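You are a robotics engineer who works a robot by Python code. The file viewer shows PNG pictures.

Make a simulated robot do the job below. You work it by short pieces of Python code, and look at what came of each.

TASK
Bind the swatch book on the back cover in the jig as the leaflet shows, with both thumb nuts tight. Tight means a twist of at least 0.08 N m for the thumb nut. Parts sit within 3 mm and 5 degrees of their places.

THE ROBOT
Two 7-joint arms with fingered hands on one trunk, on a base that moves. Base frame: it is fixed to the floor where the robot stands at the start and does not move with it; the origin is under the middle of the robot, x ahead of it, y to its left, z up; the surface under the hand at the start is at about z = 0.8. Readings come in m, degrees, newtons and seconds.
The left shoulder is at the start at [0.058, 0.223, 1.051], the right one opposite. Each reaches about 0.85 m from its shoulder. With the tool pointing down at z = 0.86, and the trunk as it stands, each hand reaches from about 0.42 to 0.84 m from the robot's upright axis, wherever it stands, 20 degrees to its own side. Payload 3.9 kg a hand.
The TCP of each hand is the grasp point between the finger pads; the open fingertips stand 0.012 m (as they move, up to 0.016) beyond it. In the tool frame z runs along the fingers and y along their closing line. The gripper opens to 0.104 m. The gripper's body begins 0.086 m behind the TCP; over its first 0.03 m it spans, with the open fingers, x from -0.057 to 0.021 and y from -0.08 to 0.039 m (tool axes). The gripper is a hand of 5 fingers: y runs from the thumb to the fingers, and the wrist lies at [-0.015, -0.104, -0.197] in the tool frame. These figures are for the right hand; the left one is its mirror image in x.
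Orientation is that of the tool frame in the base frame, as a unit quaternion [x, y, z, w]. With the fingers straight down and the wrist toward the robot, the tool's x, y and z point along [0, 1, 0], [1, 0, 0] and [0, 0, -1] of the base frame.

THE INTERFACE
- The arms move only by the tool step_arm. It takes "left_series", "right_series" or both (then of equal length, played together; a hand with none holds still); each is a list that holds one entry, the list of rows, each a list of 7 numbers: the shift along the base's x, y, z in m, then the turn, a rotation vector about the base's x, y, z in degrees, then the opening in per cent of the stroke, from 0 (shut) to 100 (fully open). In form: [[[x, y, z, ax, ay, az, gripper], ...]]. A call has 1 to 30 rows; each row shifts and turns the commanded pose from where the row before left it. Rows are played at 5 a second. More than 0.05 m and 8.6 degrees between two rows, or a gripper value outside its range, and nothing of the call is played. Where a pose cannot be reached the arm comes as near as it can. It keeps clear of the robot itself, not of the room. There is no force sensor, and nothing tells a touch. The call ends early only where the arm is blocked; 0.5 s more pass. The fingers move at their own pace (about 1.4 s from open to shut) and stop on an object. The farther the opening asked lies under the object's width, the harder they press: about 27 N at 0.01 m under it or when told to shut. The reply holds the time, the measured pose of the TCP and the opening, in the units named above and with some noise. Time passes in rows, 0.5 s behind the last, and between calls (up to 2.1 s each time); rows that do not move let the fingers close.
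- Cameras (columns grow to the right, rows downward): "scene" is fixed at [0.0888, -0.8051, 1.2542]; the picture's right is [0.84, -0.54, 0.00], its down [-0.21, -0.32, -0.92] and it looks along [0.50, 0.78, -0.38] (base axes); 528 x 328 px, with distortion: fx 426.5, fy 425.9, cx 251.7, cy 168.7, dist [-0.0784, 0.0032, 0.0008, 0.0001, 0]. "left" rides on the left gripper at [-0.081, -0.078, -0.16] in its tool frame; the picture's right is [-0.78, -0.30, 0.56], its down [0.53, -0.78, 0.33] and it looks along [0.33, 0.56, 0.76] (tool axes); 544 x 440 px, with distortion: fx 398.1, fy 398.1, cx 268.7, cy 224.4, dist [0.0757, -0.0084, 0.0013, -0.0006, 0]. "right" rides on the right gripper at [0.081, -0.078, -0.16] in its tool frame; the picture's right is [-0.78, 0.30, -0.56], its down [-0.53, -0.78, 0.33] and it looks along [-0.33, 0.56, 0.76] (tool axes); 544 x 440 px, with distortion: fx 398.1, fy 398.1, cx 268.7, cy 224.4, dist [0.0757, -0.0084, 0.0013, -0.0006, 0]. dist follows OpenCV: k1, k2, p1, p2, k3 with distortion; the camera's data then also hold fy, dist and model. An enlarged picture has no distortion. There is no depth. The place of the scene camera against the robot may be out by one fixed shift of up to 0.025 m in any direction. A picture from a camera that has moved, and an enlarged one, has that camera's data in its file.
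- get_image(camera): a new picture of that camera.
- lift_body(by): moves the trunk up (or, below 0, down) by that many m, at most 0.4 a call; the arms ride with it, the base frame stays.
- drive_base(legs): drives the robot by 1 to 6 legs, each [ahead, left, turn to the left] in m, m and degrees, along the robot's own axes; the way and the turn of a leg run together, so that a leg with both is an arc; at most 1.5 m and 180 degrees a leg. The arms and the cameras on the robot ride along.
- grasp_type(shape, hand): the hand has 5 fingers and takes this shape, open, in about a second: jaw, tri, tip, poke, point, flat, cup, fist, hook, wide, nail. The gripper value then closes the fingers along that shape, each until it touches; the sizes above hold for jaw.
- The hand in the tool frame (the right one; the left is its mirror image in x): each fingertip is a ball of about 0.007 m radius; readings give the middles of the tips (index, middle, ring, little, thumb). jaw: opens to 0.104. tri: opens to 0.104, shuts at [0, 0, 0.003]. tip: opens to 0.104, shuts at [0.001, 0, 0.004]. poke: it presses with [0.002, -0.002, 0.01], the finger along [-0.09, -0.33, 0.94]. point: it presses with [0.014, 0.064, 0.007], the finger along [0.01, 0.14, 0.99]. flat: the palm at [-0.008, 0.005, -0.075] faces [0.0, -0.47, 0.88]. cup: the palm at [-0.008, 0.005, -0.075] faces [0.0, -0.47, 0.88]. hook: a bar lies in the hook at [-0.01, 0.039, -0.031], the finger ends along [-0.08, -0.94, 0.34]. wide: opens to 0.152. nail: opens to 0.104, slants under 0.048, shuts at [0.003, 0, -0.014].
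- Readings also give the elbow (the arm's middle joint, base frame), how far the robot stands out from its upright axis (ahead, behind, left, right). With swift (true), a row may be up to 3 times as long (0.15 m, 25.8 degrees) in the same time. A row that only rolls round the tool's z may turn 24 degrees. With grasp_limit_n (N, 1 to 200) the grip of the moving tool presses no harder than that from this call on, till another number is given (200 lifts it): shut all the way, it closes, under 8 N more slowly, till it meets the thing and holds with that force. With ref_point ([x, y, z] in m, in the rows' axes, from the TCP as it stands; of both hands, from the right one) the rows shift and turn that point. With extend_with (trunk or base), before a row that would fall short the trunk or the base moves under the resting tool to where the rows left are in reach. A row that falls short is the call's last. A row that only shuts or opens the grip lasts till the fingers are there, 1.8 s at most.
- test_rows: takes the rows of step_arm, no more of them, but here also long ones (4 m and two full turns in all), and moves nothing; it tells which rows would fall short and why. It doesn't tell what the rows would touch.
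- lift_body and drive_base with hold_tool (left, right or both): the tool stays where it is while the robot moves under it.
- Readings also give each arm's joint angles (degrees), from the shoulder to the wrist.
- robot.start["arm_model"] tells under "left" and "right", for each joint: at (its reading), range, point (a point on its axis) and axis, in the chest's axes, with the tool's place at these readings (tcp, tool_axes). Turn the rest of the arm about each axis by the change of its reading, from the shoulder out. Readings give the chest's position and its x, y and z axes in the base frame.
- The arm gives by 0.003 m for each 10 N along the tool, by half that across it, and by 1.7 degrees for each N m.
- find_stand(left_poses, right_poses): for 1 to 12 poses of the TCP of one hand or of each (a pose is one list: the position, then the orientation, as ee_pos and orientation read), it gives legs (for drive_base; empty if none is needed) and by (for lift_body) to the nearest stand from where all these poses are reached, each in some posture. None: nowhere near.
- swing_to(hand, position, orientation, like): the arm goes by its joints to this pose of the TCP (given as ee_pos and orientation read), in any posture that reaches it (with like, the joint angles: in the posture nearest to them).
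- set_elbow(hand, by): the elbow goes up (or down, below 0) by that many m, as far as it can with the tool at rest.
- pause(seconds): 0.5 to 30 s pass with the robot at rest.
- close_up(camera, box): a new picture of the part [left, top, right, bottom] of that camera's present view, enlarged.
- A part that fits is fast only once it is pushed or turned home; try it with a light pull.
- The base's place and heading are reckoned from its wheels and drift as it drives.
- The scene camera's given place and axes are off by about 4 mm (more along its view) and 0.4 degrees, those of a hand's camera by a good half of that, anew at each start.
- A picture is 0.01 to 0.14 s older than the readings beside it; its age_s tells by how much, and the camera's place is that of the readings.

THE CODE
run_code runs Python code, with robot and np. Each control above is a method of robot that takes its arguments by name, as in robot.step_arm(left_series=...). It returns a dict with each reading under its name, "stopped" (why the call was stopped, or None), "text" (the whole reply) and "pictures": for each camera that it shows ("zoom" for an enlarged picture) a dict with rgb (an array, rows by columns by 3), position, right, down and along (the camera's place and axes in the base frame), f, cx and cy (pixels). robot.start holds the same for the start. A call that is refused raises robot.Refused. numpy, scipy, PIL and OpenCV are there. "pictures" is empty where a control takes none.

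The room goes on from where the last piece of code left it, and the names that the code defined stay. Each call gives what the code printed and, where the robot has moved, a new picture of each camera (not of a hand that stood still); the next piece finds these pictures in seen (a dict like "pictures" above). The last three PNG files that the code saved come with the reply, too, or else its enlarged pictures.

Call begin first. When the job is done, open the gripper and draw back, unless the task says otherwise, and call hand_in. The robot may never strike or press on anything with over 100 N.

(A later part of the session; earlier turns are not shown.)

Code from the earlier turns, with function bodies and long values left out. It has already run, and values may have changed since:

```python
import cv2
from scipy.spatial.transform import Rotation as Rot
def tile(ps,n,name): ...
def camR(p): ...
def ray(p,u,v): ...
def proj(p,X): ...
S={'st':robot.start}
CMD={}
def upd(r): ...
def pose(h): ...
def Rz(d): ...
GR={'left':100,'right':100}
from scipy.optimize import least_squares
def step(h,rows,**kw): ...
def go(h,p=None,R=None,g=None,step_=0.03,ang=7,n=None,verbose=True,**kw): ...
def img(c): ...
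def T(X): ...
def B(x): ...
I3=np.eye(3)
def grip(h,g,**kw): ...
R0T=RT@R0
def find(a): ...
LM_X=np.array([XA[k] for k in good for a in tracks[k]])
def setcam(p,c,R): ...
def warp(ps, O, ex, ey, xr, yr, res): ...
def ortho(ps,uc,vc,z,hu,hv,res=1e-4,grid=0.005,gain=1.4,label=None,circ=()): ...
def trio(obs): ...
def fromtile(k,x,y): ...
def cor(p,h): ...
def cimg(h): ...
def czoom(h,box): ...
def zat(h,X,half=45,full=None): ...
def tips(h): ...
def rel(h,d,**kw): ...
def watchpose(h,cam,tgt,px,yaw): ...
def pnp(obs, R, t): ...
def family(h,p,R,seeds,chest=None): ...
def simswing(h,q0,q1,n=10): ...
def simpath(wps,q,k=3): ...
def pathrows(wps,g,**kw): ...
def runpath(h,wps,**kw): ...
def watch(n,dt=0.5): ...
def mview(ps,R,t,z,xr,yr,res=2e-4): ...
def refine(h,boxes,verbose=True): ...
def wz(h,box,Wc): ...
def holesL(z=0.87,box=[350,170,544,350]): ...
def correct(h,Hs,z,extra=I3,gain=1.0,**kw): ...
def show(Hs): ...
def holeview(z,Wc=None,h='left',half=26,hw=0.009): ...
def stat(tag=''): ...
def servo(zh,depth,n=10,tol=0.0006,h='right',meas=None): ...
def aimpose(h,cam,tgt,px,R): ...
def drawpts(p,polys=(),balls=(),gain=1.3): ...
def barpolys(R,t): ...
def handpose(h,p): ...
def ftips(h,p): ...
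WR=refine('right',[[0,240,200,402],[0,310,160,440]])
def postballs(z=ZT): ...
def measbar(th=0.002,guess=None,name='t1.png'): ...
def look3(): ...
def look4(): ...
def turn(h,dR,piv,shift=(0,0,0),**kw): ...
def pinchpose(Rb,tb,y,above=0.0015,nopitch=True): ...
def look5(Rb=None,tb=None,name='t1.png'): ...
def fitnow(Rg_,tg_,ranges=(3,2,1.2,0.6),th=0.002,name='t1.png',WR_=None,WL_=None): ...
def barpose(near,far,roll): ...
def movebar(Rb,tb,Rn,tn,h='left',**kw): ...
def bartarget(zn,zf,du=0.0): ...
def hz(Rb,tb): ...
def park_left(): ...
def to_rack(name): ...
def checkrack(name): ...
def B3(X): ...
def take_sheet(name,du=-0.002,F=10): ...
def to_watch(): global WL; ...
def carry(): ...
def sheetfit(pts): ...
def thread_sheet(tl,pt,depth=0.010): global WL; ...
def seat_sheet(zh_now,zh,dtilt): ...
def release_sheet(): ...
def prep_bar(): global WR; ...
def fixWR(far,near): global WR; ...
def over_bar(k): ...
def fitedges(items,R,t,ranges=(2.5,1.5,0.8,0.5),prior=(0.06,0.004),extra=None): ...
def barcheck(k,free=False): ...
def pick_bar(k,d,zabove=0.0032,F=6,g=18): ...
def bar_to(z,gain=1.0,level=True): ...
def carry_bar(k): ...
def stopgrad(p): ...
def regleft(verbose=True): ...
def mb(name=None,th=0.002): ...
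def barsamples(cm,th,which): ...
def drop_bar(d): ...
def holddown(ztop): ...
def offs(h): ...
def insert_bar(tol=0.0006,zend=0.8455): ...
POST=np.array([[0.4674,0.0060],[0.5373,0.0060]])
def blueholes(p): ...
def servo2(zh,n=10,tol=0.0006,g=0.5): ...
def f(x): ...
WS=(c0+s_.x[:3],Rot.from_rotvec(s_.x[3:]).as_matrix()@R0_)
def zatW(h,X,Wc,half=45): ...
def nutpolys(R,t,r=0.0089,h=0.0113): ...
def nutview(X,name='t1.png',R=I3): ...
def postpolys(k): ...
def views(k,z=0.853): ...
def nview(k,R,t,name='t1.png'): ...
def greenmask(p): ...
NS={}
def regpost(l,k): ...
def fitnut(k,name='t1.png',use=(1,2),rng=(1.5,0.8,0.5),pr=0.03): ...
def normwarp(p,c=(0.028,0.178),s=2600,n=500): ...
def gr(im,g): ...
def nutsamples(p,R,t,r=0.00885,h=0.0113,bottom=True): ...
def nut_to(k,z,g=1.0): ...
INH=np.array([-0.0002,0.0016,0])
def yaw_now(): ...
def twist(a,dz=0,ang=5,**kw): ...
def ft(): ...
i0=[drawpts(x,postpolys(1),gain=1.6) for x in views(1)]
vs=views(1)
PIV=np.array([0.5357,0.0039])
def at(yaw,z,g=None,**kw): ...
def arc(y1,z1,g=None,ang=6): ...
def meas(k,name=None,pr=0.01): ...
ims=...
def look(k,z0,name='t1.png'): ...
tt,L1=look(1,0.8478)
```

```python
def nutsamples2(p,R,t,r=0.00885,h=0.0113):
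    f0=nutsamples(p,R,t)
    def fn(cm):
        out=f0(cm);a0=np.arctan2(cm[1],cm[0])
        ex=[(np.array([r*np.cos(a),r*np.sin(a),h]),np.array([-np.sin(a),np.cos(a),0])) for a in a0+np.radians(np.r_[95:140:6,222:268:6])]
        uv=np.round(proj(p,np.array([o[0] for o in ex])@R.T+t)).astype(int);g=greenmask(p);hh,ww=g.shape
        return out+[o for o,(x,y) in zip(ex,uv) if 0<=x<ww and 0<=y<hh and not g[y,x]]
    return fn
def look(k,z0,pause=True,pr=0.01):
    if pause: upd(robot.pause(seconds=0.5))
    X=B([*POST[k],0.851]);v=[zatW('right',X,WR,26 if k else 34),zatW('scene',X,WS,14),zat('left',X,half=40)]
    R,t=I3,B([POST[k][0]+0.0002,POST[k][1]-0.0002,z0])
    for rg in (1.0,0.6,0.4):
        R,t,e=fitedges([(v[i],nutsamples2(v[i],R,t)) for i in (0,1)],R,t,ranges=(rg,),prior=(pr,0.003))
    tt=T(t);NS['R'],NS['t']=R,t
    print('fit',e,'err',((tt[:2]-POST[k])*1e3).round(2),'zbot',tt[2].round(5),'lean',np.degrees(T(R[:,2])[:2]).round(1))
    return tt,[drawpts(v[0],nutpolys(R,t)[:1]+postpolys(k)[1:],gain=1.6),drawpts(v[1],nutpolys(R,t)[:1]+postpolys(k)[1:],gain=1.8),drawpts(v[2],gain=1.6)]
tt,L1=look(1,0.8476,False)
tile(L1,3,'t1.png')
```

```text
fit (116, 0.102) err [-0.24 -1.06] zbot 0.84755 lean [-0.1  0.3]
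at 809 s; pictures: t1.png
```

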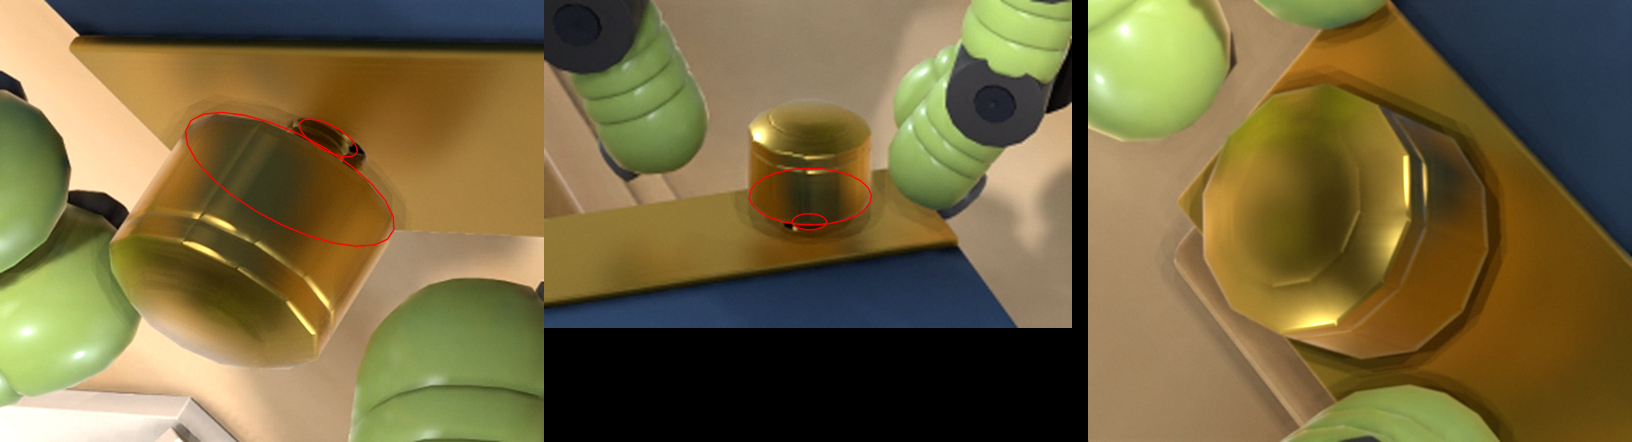

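```python
ZB={1:0.84755};TOT={1:190}
def stroke(k,y0=50,y1=-80,g=8,F=8,press=0.002,dzg=0.0092,ang=6):
    z=ZB[k]+dzg
    if not arc(y0,z,ang=8): return
    grip('left',g,grasp_limit_n=F);upd(robot.pause(seconds=0.5));o0=S['st']['left_opening'];f0=ft()
    arc(y0-15,z-press*0.8,ang=ang);arc(y1,z-press,ang=ang);upd(robot.pause(seconds=0.5));print('open',o0,S['st']['left_opening'],f0,ft())
    grip('left',26);arc(-20,z,ang=8);TOT[k]=TOT.get(k,0)+y0-y1
    tt,L=look(k,ZB[k]-0.0002);ZB[k]=tt[2];print('total',TOT[k]);return L
L2=stroke(1);L3=stroke(1)
tile(L2+L3,3,'t1.png')
```

```text
open 0.0139 0.0131 [[-9.2, 12.9, 3.1], [9.4, 11.9, 4.5], [-0.6, -12.1, 2.2]] [[-8.7, 13.2, 3.6], [8.6, 12.4, 4.8], [-0.2, -13.2, 2.2]]
fit (118, 0.121) err [-0.34 -1.07] zbot 0.84728 lean [-0.1  0.4]
total 320
open 0.0123 0.0121 [[-8.9, 13.5, 4.1], [8.4, 13.2, 4.2], [0.6, -11.8, 2.5]] [[-9.3, 12.4, 3.0], [9.5, 12.6, 3.1], [-0.1, -12.8, 3.1]]
fit (117, 0.118) err [-0.3  -1.04] zbot 0.84697 lean [-0.1  0.3]
total 450
at 839 s; pictures: scene, t1.png
```

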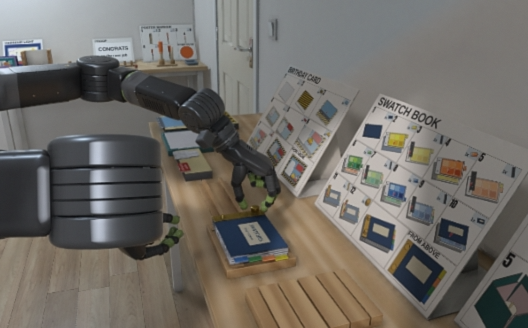

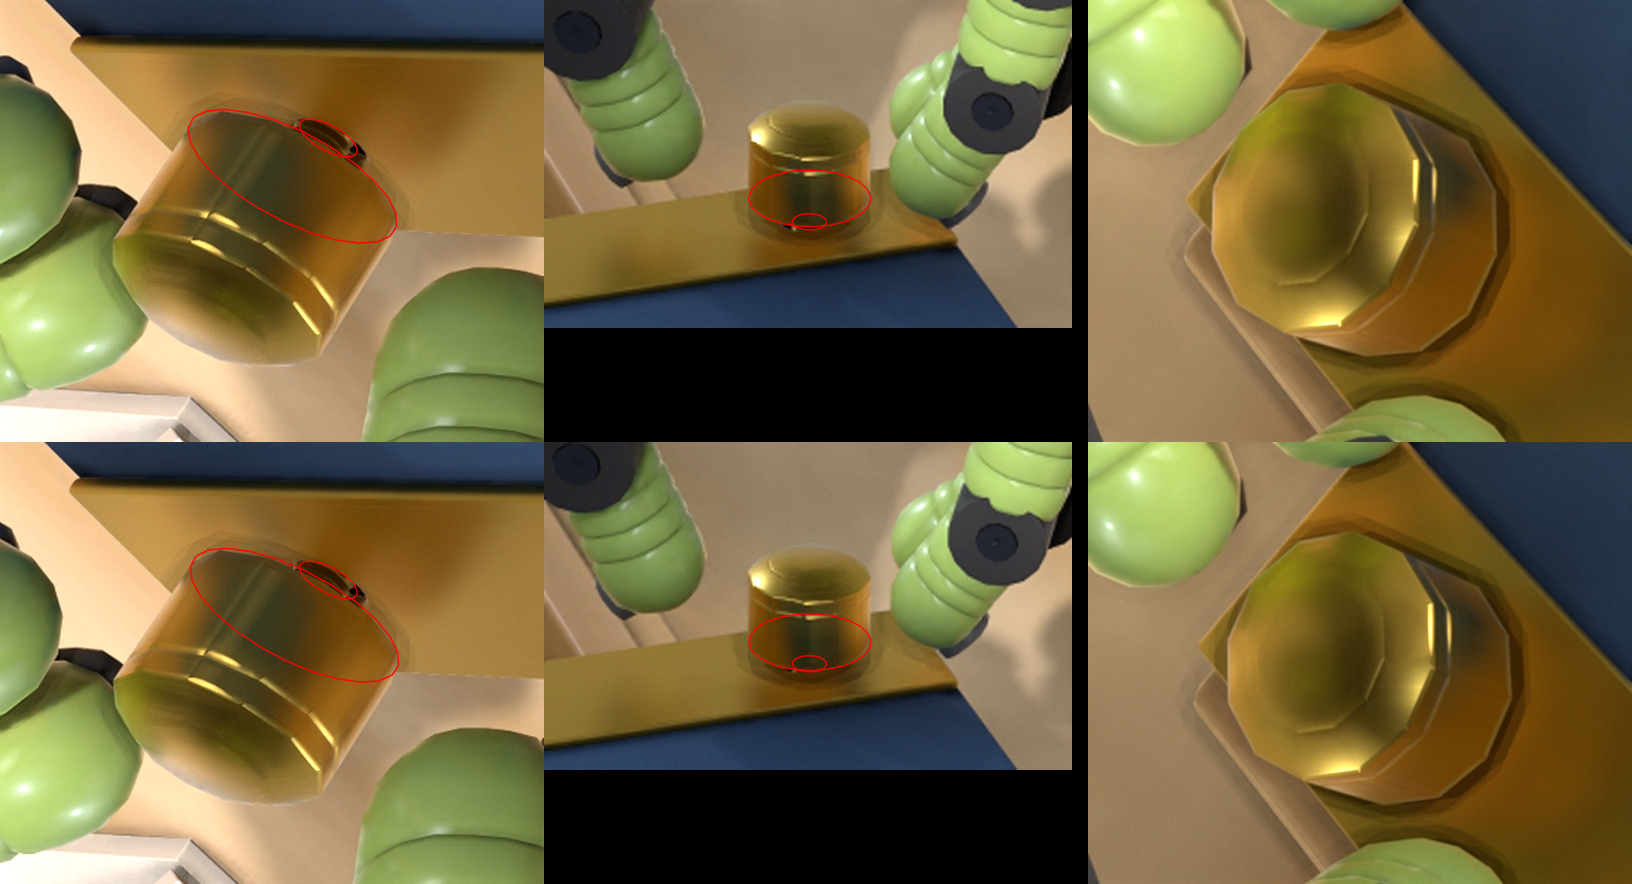

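```python
import time
PIV=np.array([0.5359,0.0035])
def stroke(k,y0=50,y1=-80,g=8,F=8,ang=7,quiet=True):
    z=max(ZB[k]+0.0092,0.8533);press=min(0.0015,z-0.8526)
    if not arc(y0,z,ang=8.4): return
    grip('left',g,grasp_limit_n=F);upd(robot.pause(seconds=0.5));o0=S['st']['left_opening'];f0=ft()
    if not arc(y0-14,z-press*0.8,ang=ang): return
    if not arc(y1,z-press,ang=ang): return
    if not quiet: print('open',o0,S['st']['left_opening'],f0,ft())
    grip('left',26);arc(-20,z,ang=8.4);TOT[k]=TOT.get(k,0)+y0-y1
    tt,L=look(k,ZB[k]-0.00028);DZ[k]=ZB[k]-tt[2];ZB[k]=tt[2];return L
DZ={}
t0=time.time();Ls=[]
for i in range(5):
    L=stroke(1)
    if L is None: break
    Ls.append(L)
    if not 0.00012<DZ[1]<0.0006: print('odd',DZ[1]);break
print(TOT, time.time()-t0)
tile(Ls[0]+Ls[-1],3,'t1.png')
```

```text
fit (112, 0.099) err [-0.14 -0.91] zbot 0.84667 lean [0.1 0.4]
fit (122, 0.105) err [-0.17 -0.91] zbot 0.84628 lean [0.  0.7]
fit (119, 0.13) err [-0.29 -0.91] zbot 0.84594 lean [-0.1  0.7]
fit (112, 0.13) err [-0.24 -0.68] zbot 0.84568 lean [-0.1  0.5]
fit (120, 0.13) err [-0.38 -0.88] zbot 0.84557 lean [0.2 0.6]
odd 0.00011329496917322768
{1: 1100} 171.40134286880493
at 906 s; pictures: scene, t1.png
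```

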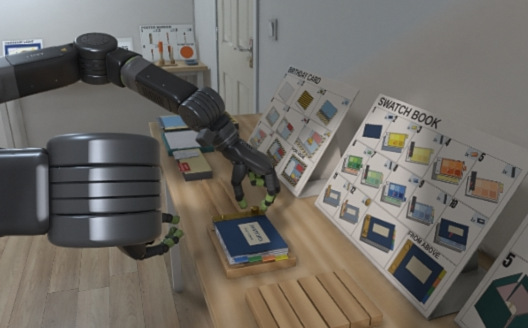

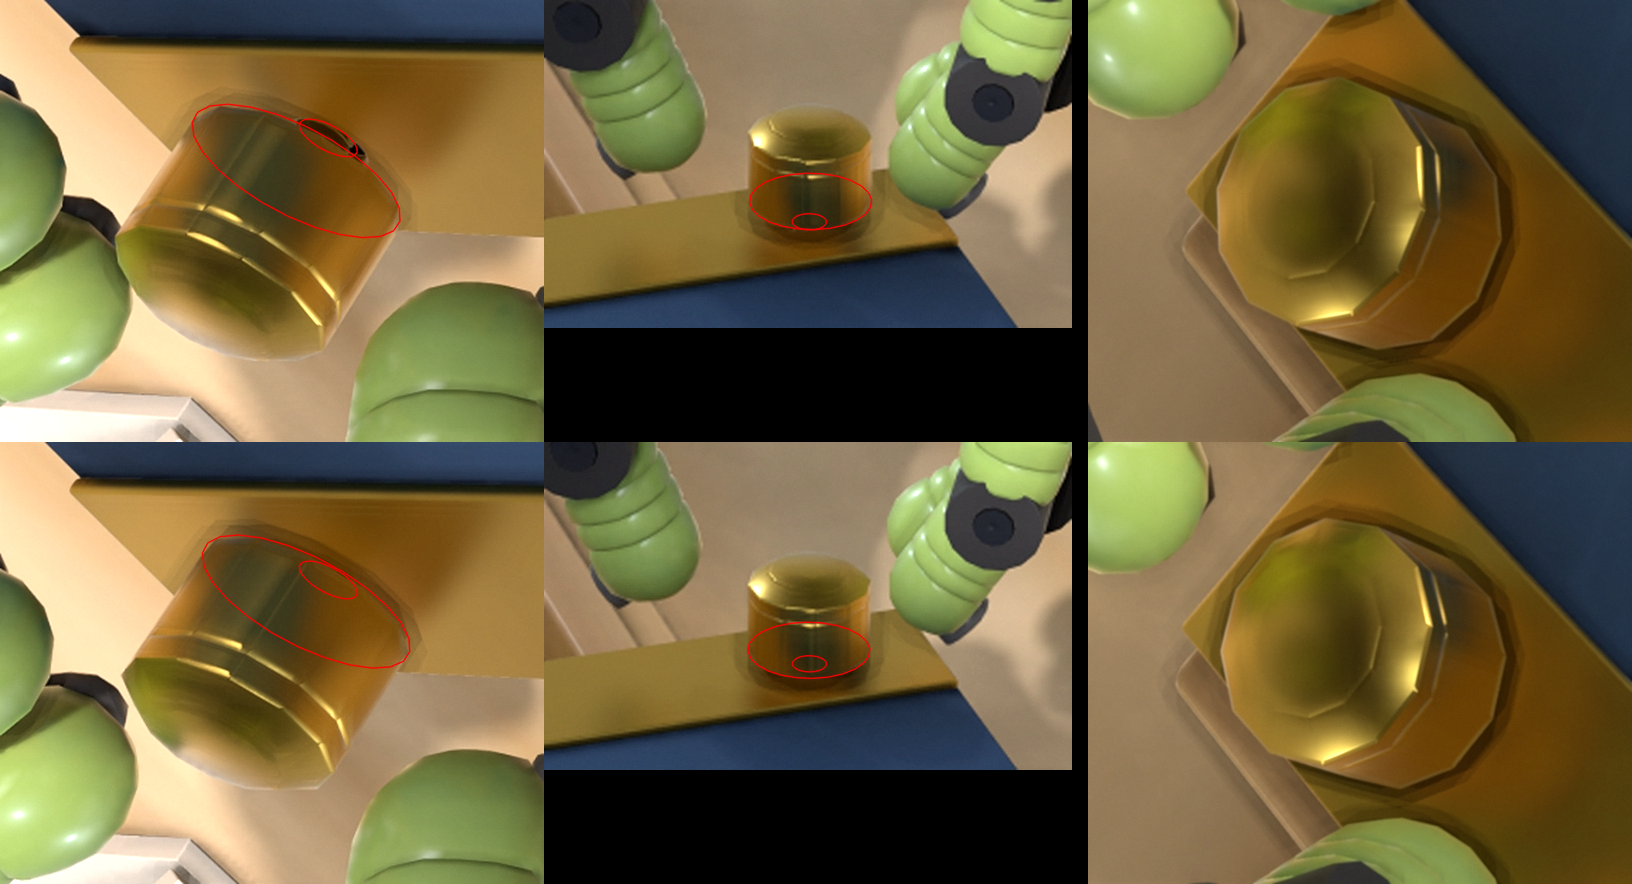

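```python
print(S['st']['left_joint angles'],T(np.array(S['st']['left_elbow'])))
rel('left',[0,0,0.03],step_=0.01,verbose=False)
r=upd(robot.set_elbow(hand='left',by=-0.10));print(r['text'][:200]);print(S['st']['left_joint angles'],T(np.array(S['st']['left_elbow'])),offs('left'))
at(-20,0.865,step_=0.01);upd(robot.pause(seconds=0.5));print(offs('left'))
tt,L=look(1,ZB[1],False);tile(L,3,'t1.png')
```

```text
[103.7, 28.5, -111.3, 83.2, 72.5, -44.6, 47.0] [0.2466 0.2716 1.1442]
clock: 908.0
left_ee_pos: [0.5184, -0.1316, 0.892]
left_orientation: [0.886, 0.463, -0.003, -0.001]
left_opening: 0.0264
left_shape: tri
left_fingertips: [[-0.0096, 0.0206, 0.0041], [0.0091, 0.0205, 0
[85.9, 30.3, -78.3, 83.7, 60.4, -64.9, 36.2] [0.2392 0.2824 1.0634] (array([0.0008, 0.0034, 0.0093]), array([0.0003, 0.0028, 0.0071]))
(array([0.0001, 0.0052, 0.0096]), array([-0.0006,  0.004 ,  0.0076]))
fit (125, 0.141) err [-0.46 -0.95] zbot 0.84557 lean [0.5 0.5]
at 909 s; pictures: scene, left, t1.png
```

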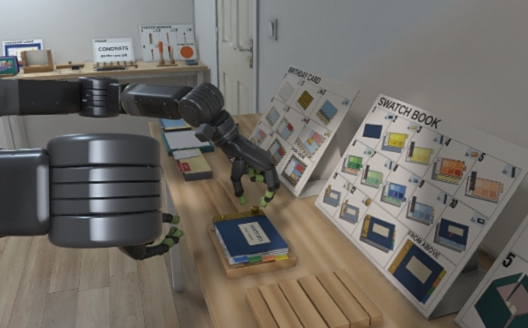

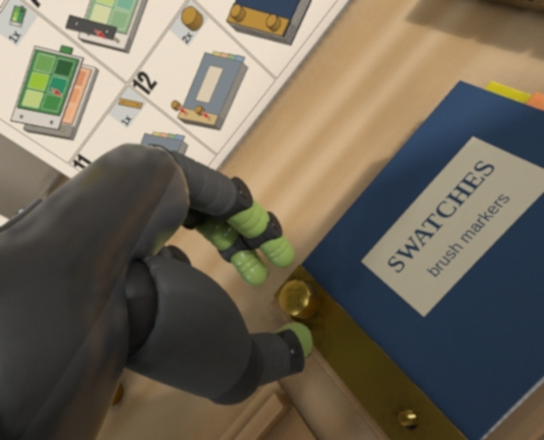

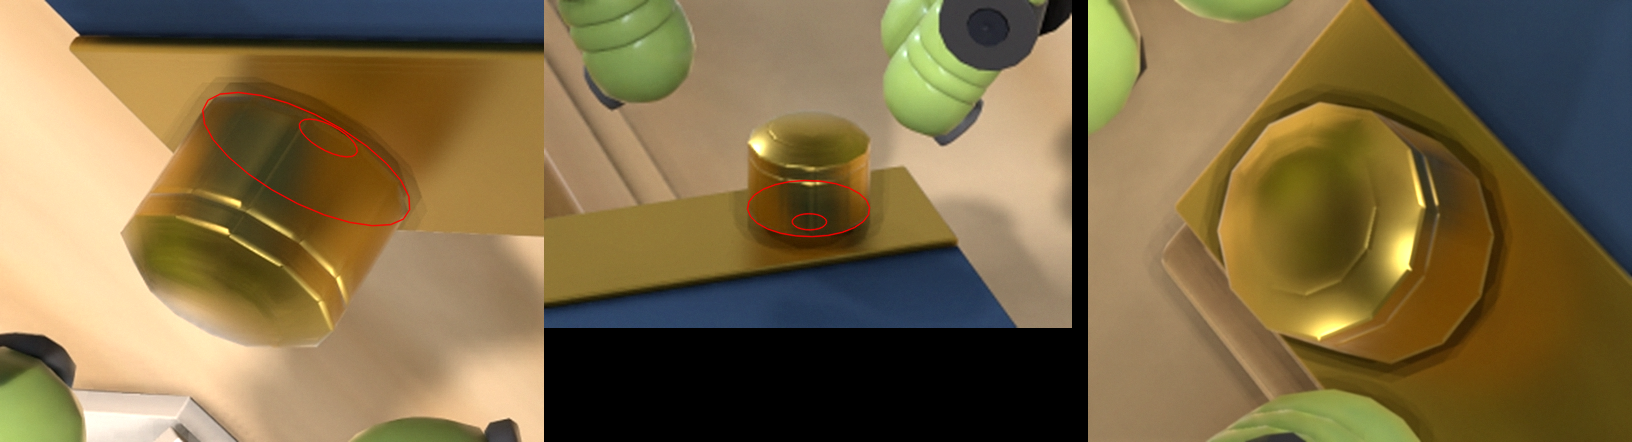

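```python
NOM=np.array([0,0.0013,0.0037])
def actual():
    return 0.5*(pose('left')[0]+handpose('left',cimg('left'))[0])
def rebase(g=1.0,verbose=True):
    p,R=CMD['left'];d=T(actual()-p)-NOM
    CMD['left']=(p+B(g*d),R)
    if verbose: print('rebase',(d*1e3).round(1),'elbow z',S['st']['left_elbow'][2])
rebase()
at(-20,0.8548,step_=0.004);upd(robot.pause(seconds=0.5));rebase(0.5)
tt,L0=look(1,ZB[1],False)
Ls=[]
for i in range(2):
    L=stroke(1,quiet=False)
    if L is None: break
    Ls.append(L);rebase(0.3)
tile(L0+Ls[0]+Ls[-1],3,'t1.png')
```

```text
rebase [-0.4  3.   4.4] elbow z 1.055
rebase [ 0.2 -2.   1.5] elbow z 1.0472
fit (106, 0.135) err [-0.33 -0.78] zbot 0.84544 lean [0.2 0.6]
open 0.0119 0.0123 [[-8.9, 11.7, 4.5], [9.1, 13.0, 3.8], [0.0, -12.9, 3.8]] [[-8.9, 11.4, 2.8], [8.6, 11.8, 4.2], [-1.1, -13.5, 3.4]]
fit (108, 0.116) err [ 0.56 -0.82] zbot 0.84526 lean [0.2 0.5]
rebase [ 1.   0.1 -0. ] elbow z 1.0548
open 0.0142 0.0145 [[-7.8, 13.4, 2.5], [8.5, 12.9, 4.1], [-0.3, -13.2, 1.6]] [[-7.8, 13.4, 2.5], [8.8, 12.0, 3.8], [0.5, -12.9, 2.3]]
fit (105, 0.101) err [-0.39 -1.  ] zbot 0.8451 lean [0.4 0.3]
rebase [-0.5 -1.   0.4] elbow z 1.059
at 939 s; pictures: scene, left, t1.png
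```

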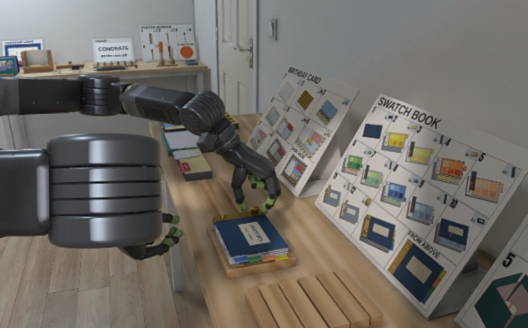

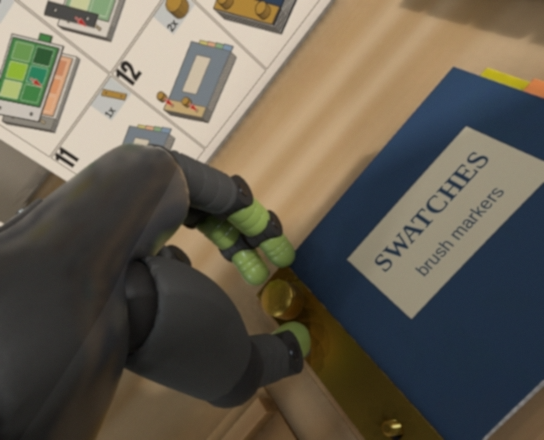

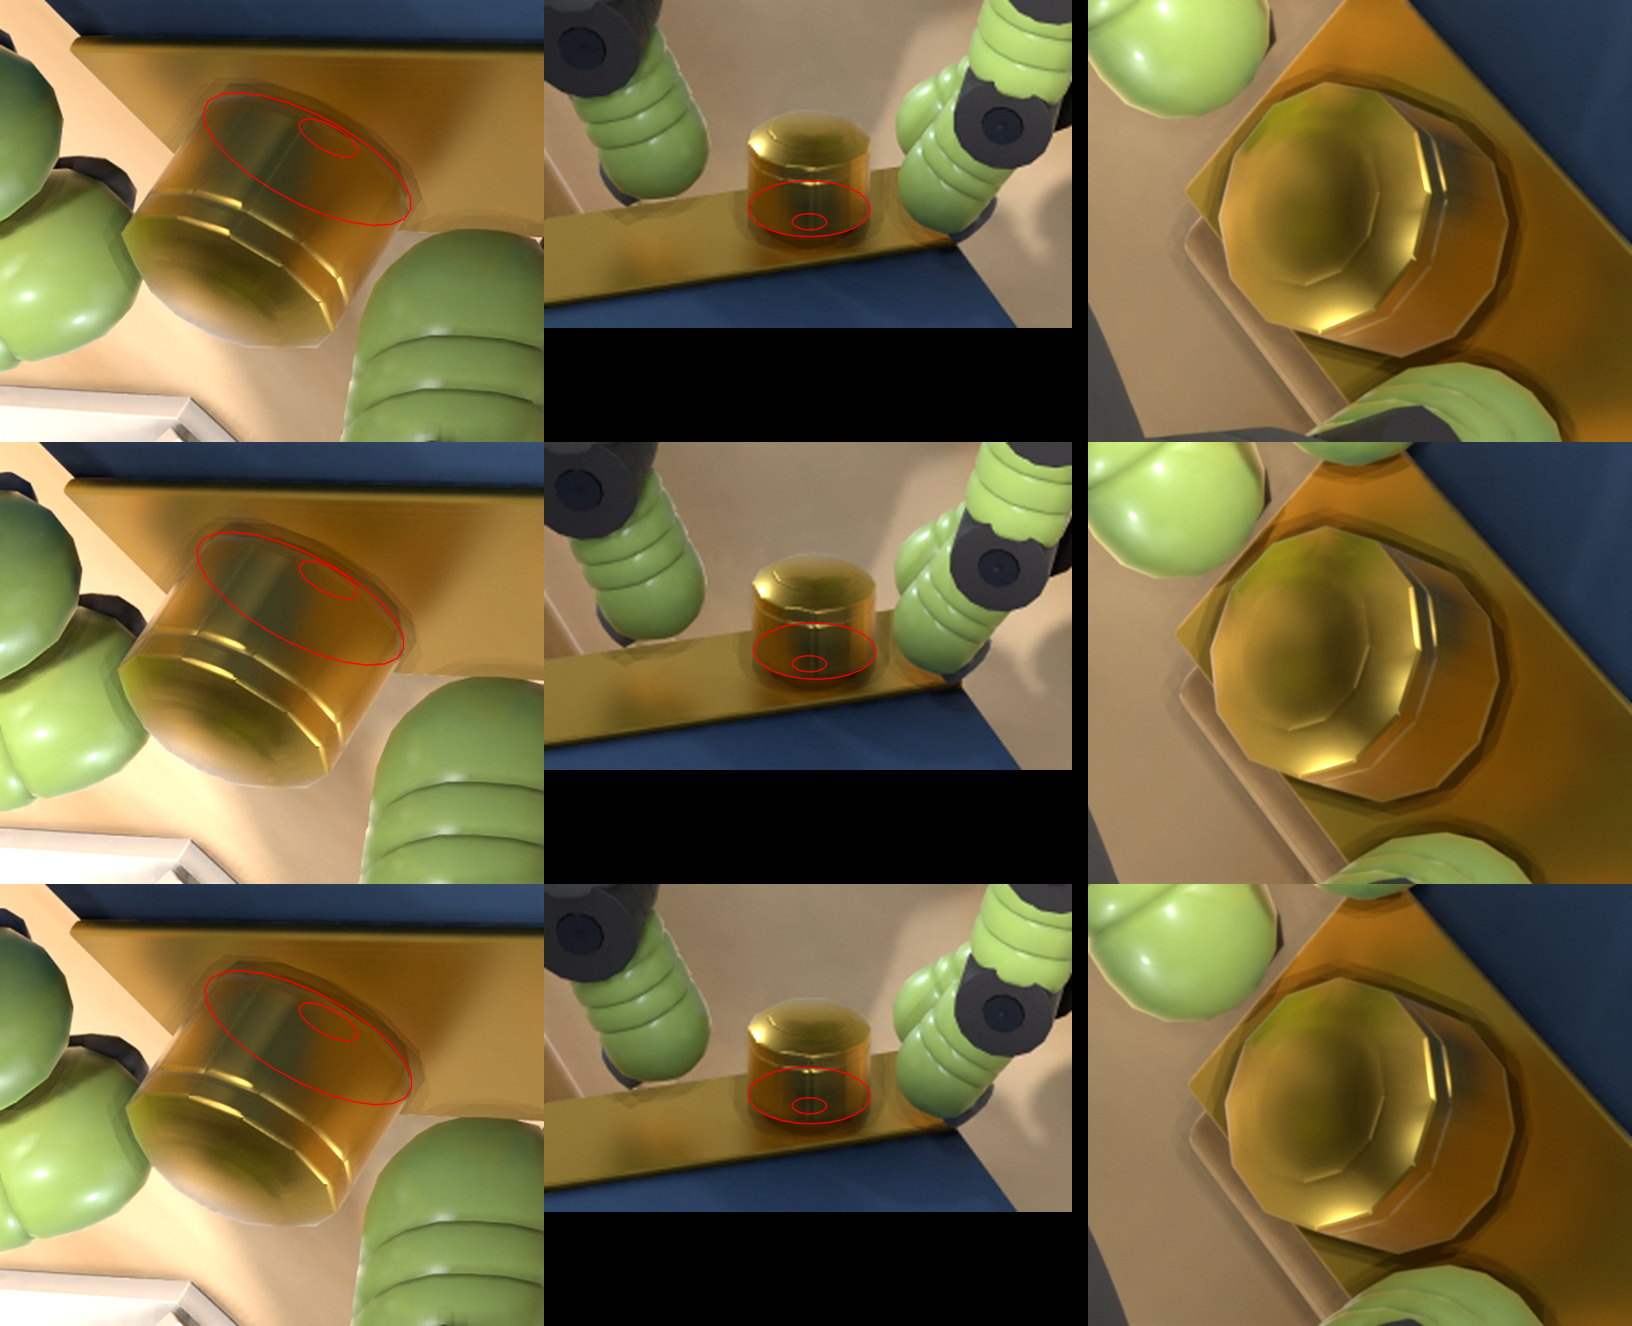

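```python
def series(k,n,**kw):
    Ls=[];zs=[ZB[k]]
    for i in range(n):
        L=stroke(k,**kw)
        if L is None: break
        Ls.append(L);zs.append(ZB[k]);rebase(0.3)
        if np.abs(T(NS['t'])[:2]-POST[k]).max()>0.002: print('shifted');break
        if len(zs)>2 and zs[-3]-zs[-1]<0.00015: print('stalled');break
        if ZB[k]<0.8432: print('near the bar');break
    print(TOT);tile(Ls[0]+Ls[-1],3,'t1.png');return Ls
Ls=series(1,5)
```

```text
fit (112, 0.089) err [ 0.54 -0.3 ] zbot 0.84477 lean [0.4 0.5]
rebase [0.2 0.9 1.7] elbow z 1.0667
fit (106, 0.104) err [ 0.61 -0.85] zbot 0.84471 lean [0.4 0.6]
rebase [-0.7 -0.5  3.2] elbow z 1.0769
fit (113, 0.11) err [-0.47 -1.11] zbot 0.84473 lean [0.5 0.5]
rebase [-0.2  0.3  1.9] elbow z 1.0825
stalled
{1: 1750}
at 981 s; pictures: scene, t1.png
```

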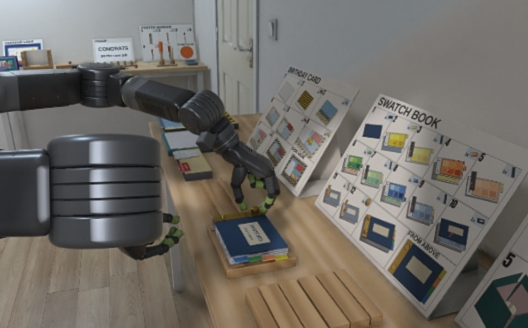

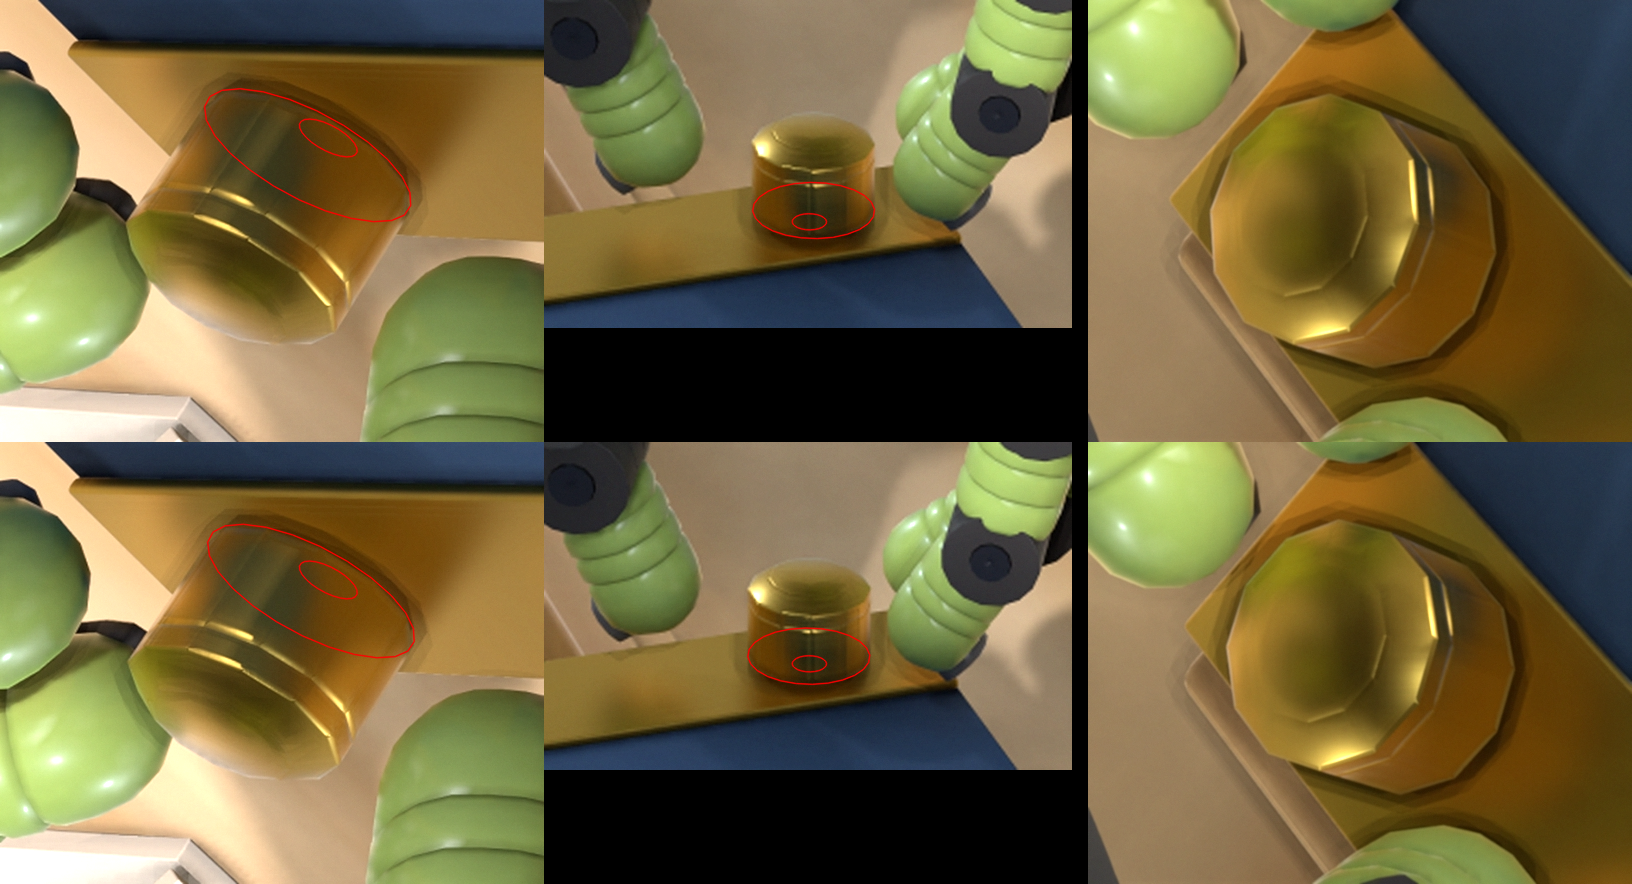

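```python
def lz(): return drawpts(czoom('left',[245,265,320,326]),gain=1.6)
arc(10,0.8539,ang=8);upd(robot.pause(seconds=0.5));rebase(0.7);arc(10,0.8539);upd(robot.pause(seconds=0.5))
print(T(actual()))
grip('left',8,grasp_limit_n=8);upd(robot.pause(seconds=0.6))
ims=[lz()];sc=[drawpts(zatW('scene',B([*POST[1],0.851]),WS,16),gain=1.8)]
for i in range(5):
    arc(10-7*(i+1),0.8537,ang=4);upd(robot.pause(seconds=0.5));ims.append(lz());print(ft(),S['st']['left_opening'],T(actual()))
sc.append(drawpts(zatW('scene',B([*POST[1],0.851]),WS,16),gain=1.8))
sc.append(drawpts(zatW('right',B([*POST[1],0.851]),WR,30),gain=1.6))
tile(ims+sc,3,'t1.png')
```

```text
rebase [-0.1 -0.   0.5] elbow z 1.0828
[0.5342 0.0046 0.8582]
[[-9.3, 13.4, 3.8], [9.5, 11.4, 2.7], [-1.6, -13.2, 2.5]] 0.013 [0.5341 0.0045 0.859 ]
[[-9.3, 13.4, 3.8], [9.5, 11.4, 2.7], [-1.3, -13.1, 3.3]] 0.0122 [0.5336 0.0047 0.8592]
[[-9.3, 13.4, 3.8], [9.5, 11.4, 2.7], [-0.4, -12.1, 1.8]] 0.0132 [0.5341 0.0057 0.8583]
[[-8.8, 12.4, 4.2], [9.5, 11.4, 2.7], [0.0, -13.4, 1.9]] 0.0129 [0.5352 0.0066 0.8582]
[[-8.2, 13.5, 3.5], [9.5, 11.4, 2.7], [0.0, -13.4, 1.9]] 0.0125 [0.5334 0.0072 0.8584]
at 992 s; pictures: scene, left, t1.png
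```

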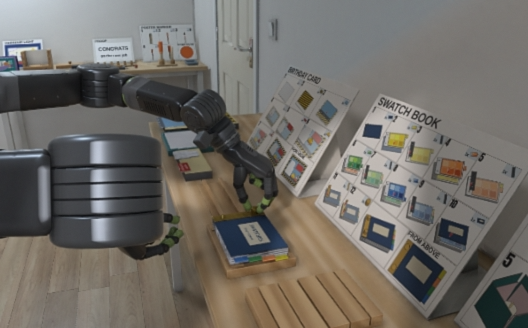

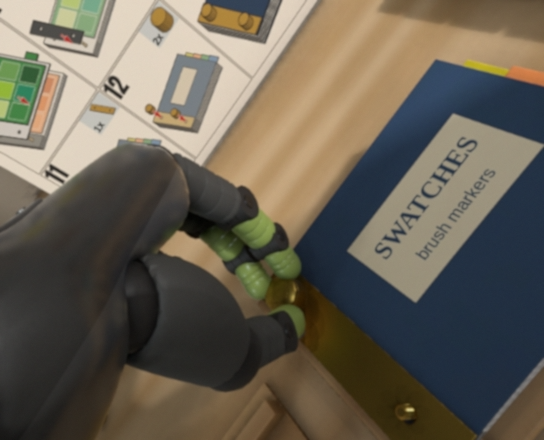

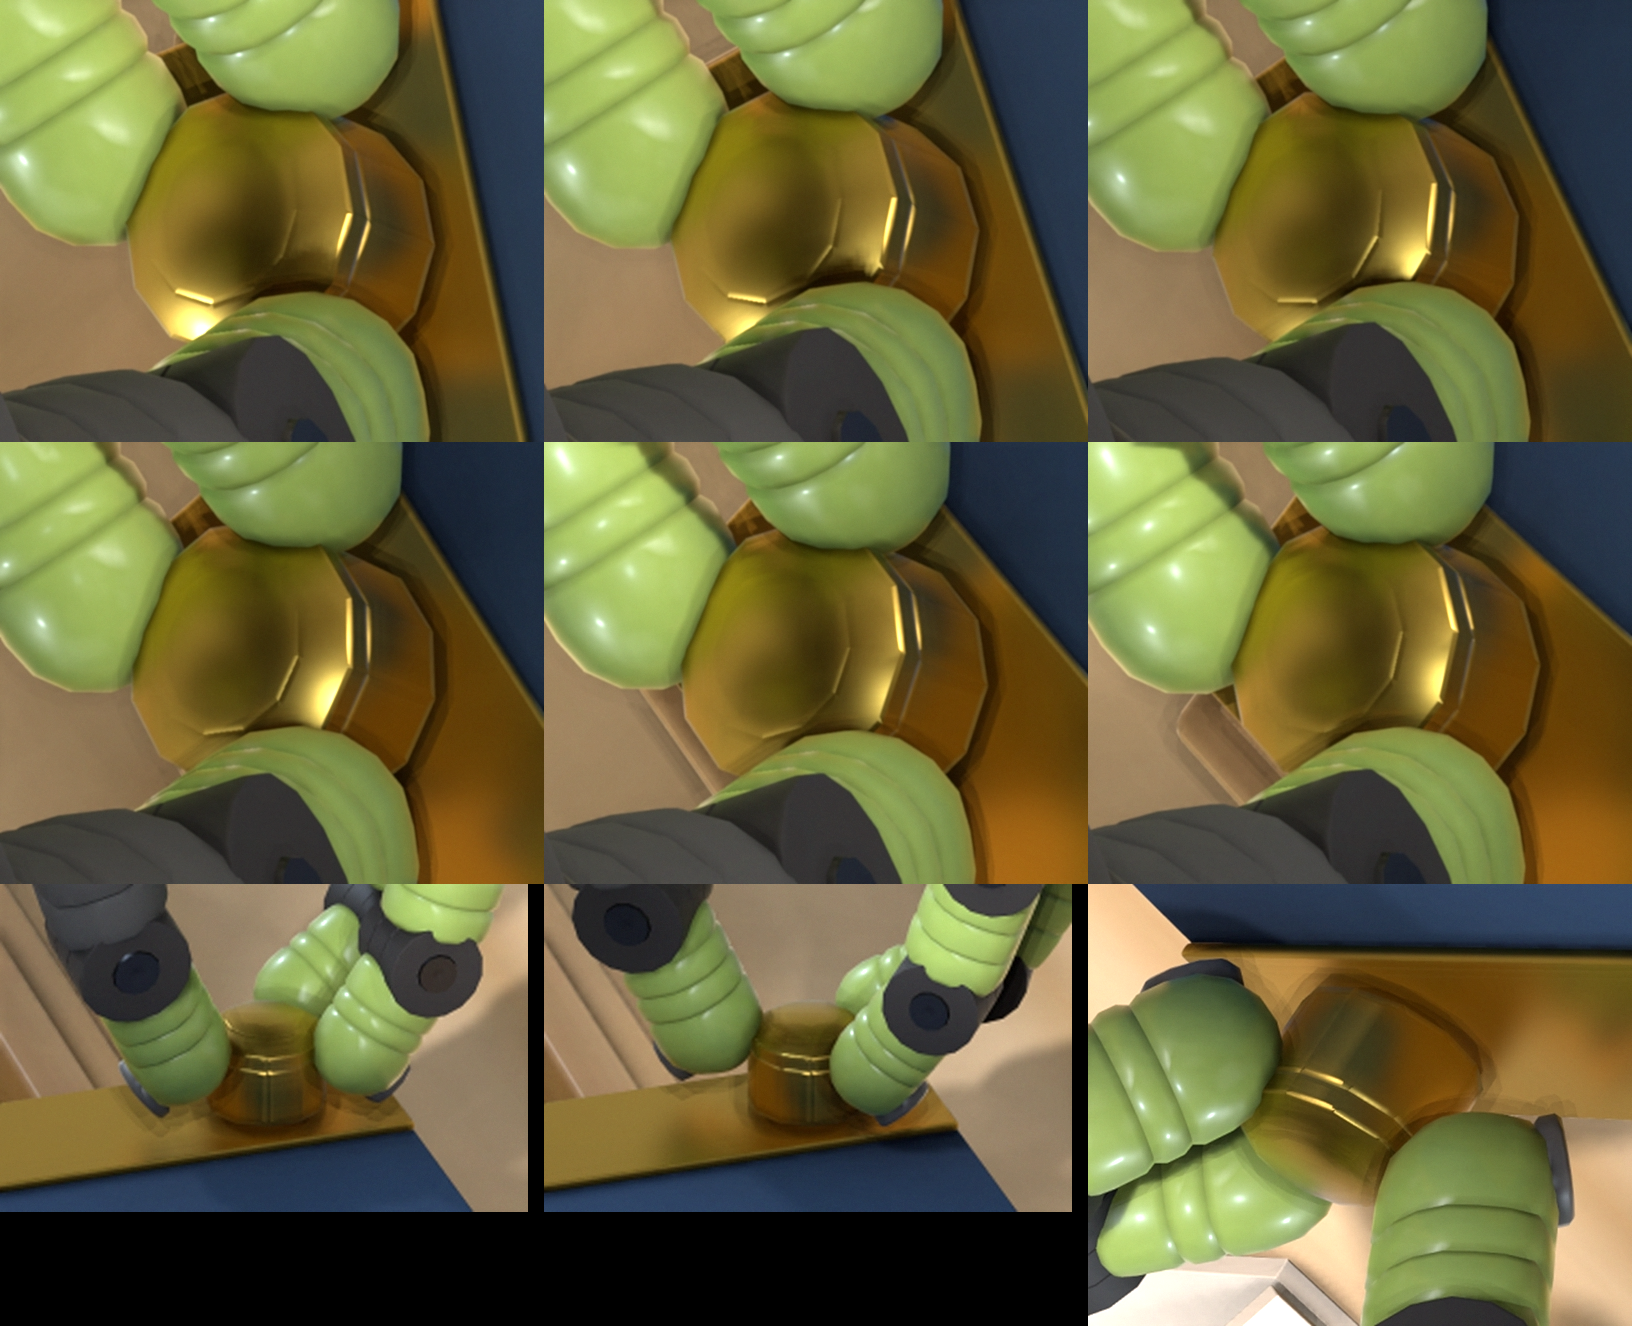

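```python
LT=T(LM_X) if LM_X.ndim==2 else None
m=(LT[:,1]<0.07)&(LT[:,1]>-0.3)&(LT[:,2]>0.805)&(LT[:,0]>0.66)
Xl=LM_X[m];cl=Xl.mean(0);nl=np.linalg.svd(Xl-cl,full_matrices=False)[2][2];print(m.sum(),T(cl),T(nl),np.abs((Xl-cl)@nl).mean())
def snapset():
    return [czoom('left',b) for b in ([0,0,180,146],[130,0,310,146],[330,0,544,173],[180,340,420,439],[400,100,544,217])]
def depthpts(p,uv):
    out=[];keep=[]
    for i,(x,y) in enumerate(uv):
        o,w=ray(p,x,y);Xt=o+w*(0.80-o[2])/w[2];Xp=o+w*((cl-o)@nl)/(w@nl);t_=T(Xt)
        Xb=o+w*(0.8418-o[2])/w[2];b_=T(Xb)
        if 0.435<b_[0]<0.562 and -0.155<b_[1]<0.022: continue   # the book itself
        X=Xp if (Xp[2]>0.80 and (Xp-o)@w>0) else Xt
        out.append(X);keep.append(i)
    return np.array(out),np.array(keep,int)
def spring(A,Bs):
    Xs=[];ds=[];ps=[]
    for a_,b_ in zip(A,Bs):
        ga=cv2.cvtColor(a_['rgb'],cv2.COLOR_RGB2GRAY);gb=cv2.cvtColor(b_['rgb'],cv2.COLOR_RGB2GRAY)
        gb=np.clip(gb*(ga.mean()/gb.mean()),0,255).astype(np.uint8)
        msk=(cv2.dilate(greenmask(a_),np.ones((31,31),np.uint8))==0).astype(np.uint8)
        k=cv2.goodFeaturesToTrack(cv2.GaussianBlur(ga,(0,0),1),80,0.03,12,mask=msk,blockSize=7)
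        if k is None: continue
        k2,st,_=cv2.calcOpticalFlowPyrLK(ga,gb,k,None,winSize=(25,25),maxLevel=2)
        k=k[st[:,0]==1,0];k2=k2[st[:,0]==1,0];X,kp=depthpts(a_,k)
        if len(kp): Xs.append(X);ds.append(k2[kp]);ps.append(a_)
    tcp=actual()
    def f(x):
        dR=Rot.from_rotvec(x[:3]).as_matrix()
        return np.concatenate([(proj(setcam(p_,tcp+x[3:]+dR@(p_['position']-tcp),dR@camR(p_)),X)-d_).ravel() for p_,X,d_ in zip(ps,Xs,ds)])
    s=least_squares(f,np.zeros(6),loss='cauchy',f_scale=0.3,x_scale=1e-3)
    cov=np.linalg.inv(s.jac.T@s.jac)*np.median(np.abs(s.fun))**2*2.2
    print('spring rot',T(np.degrees(s.x[:3])).round(3),'+-',np.degrees(np.sqrt(cov[2,2])).round(3),'shift mm',(T(s.x[3:])*1e3).round(2),[len(x) for x in Xs],np.median(np.abs(s.fun)).round(2))
    return np.degrees(s.x[2])
A0=snapset();grip('left',26);upd(robot.pause(seconds=0.8));A1=snapset();spring(A0,A1)
tile(A1,3,'t1.png')
```

```text
3475 [ 0.7652 -0.0459  0.9049] [ 0.8668 -0.0067 -0.4986] 0.00032568998844342595
spring rot [-0.09  -0.069 -0.061] +- 0.004 shift mm [-0.43 -0.66  0.4 ] [71, 69, 2] 0.02
at 994 s; pictures: scene, left, t1.png
```

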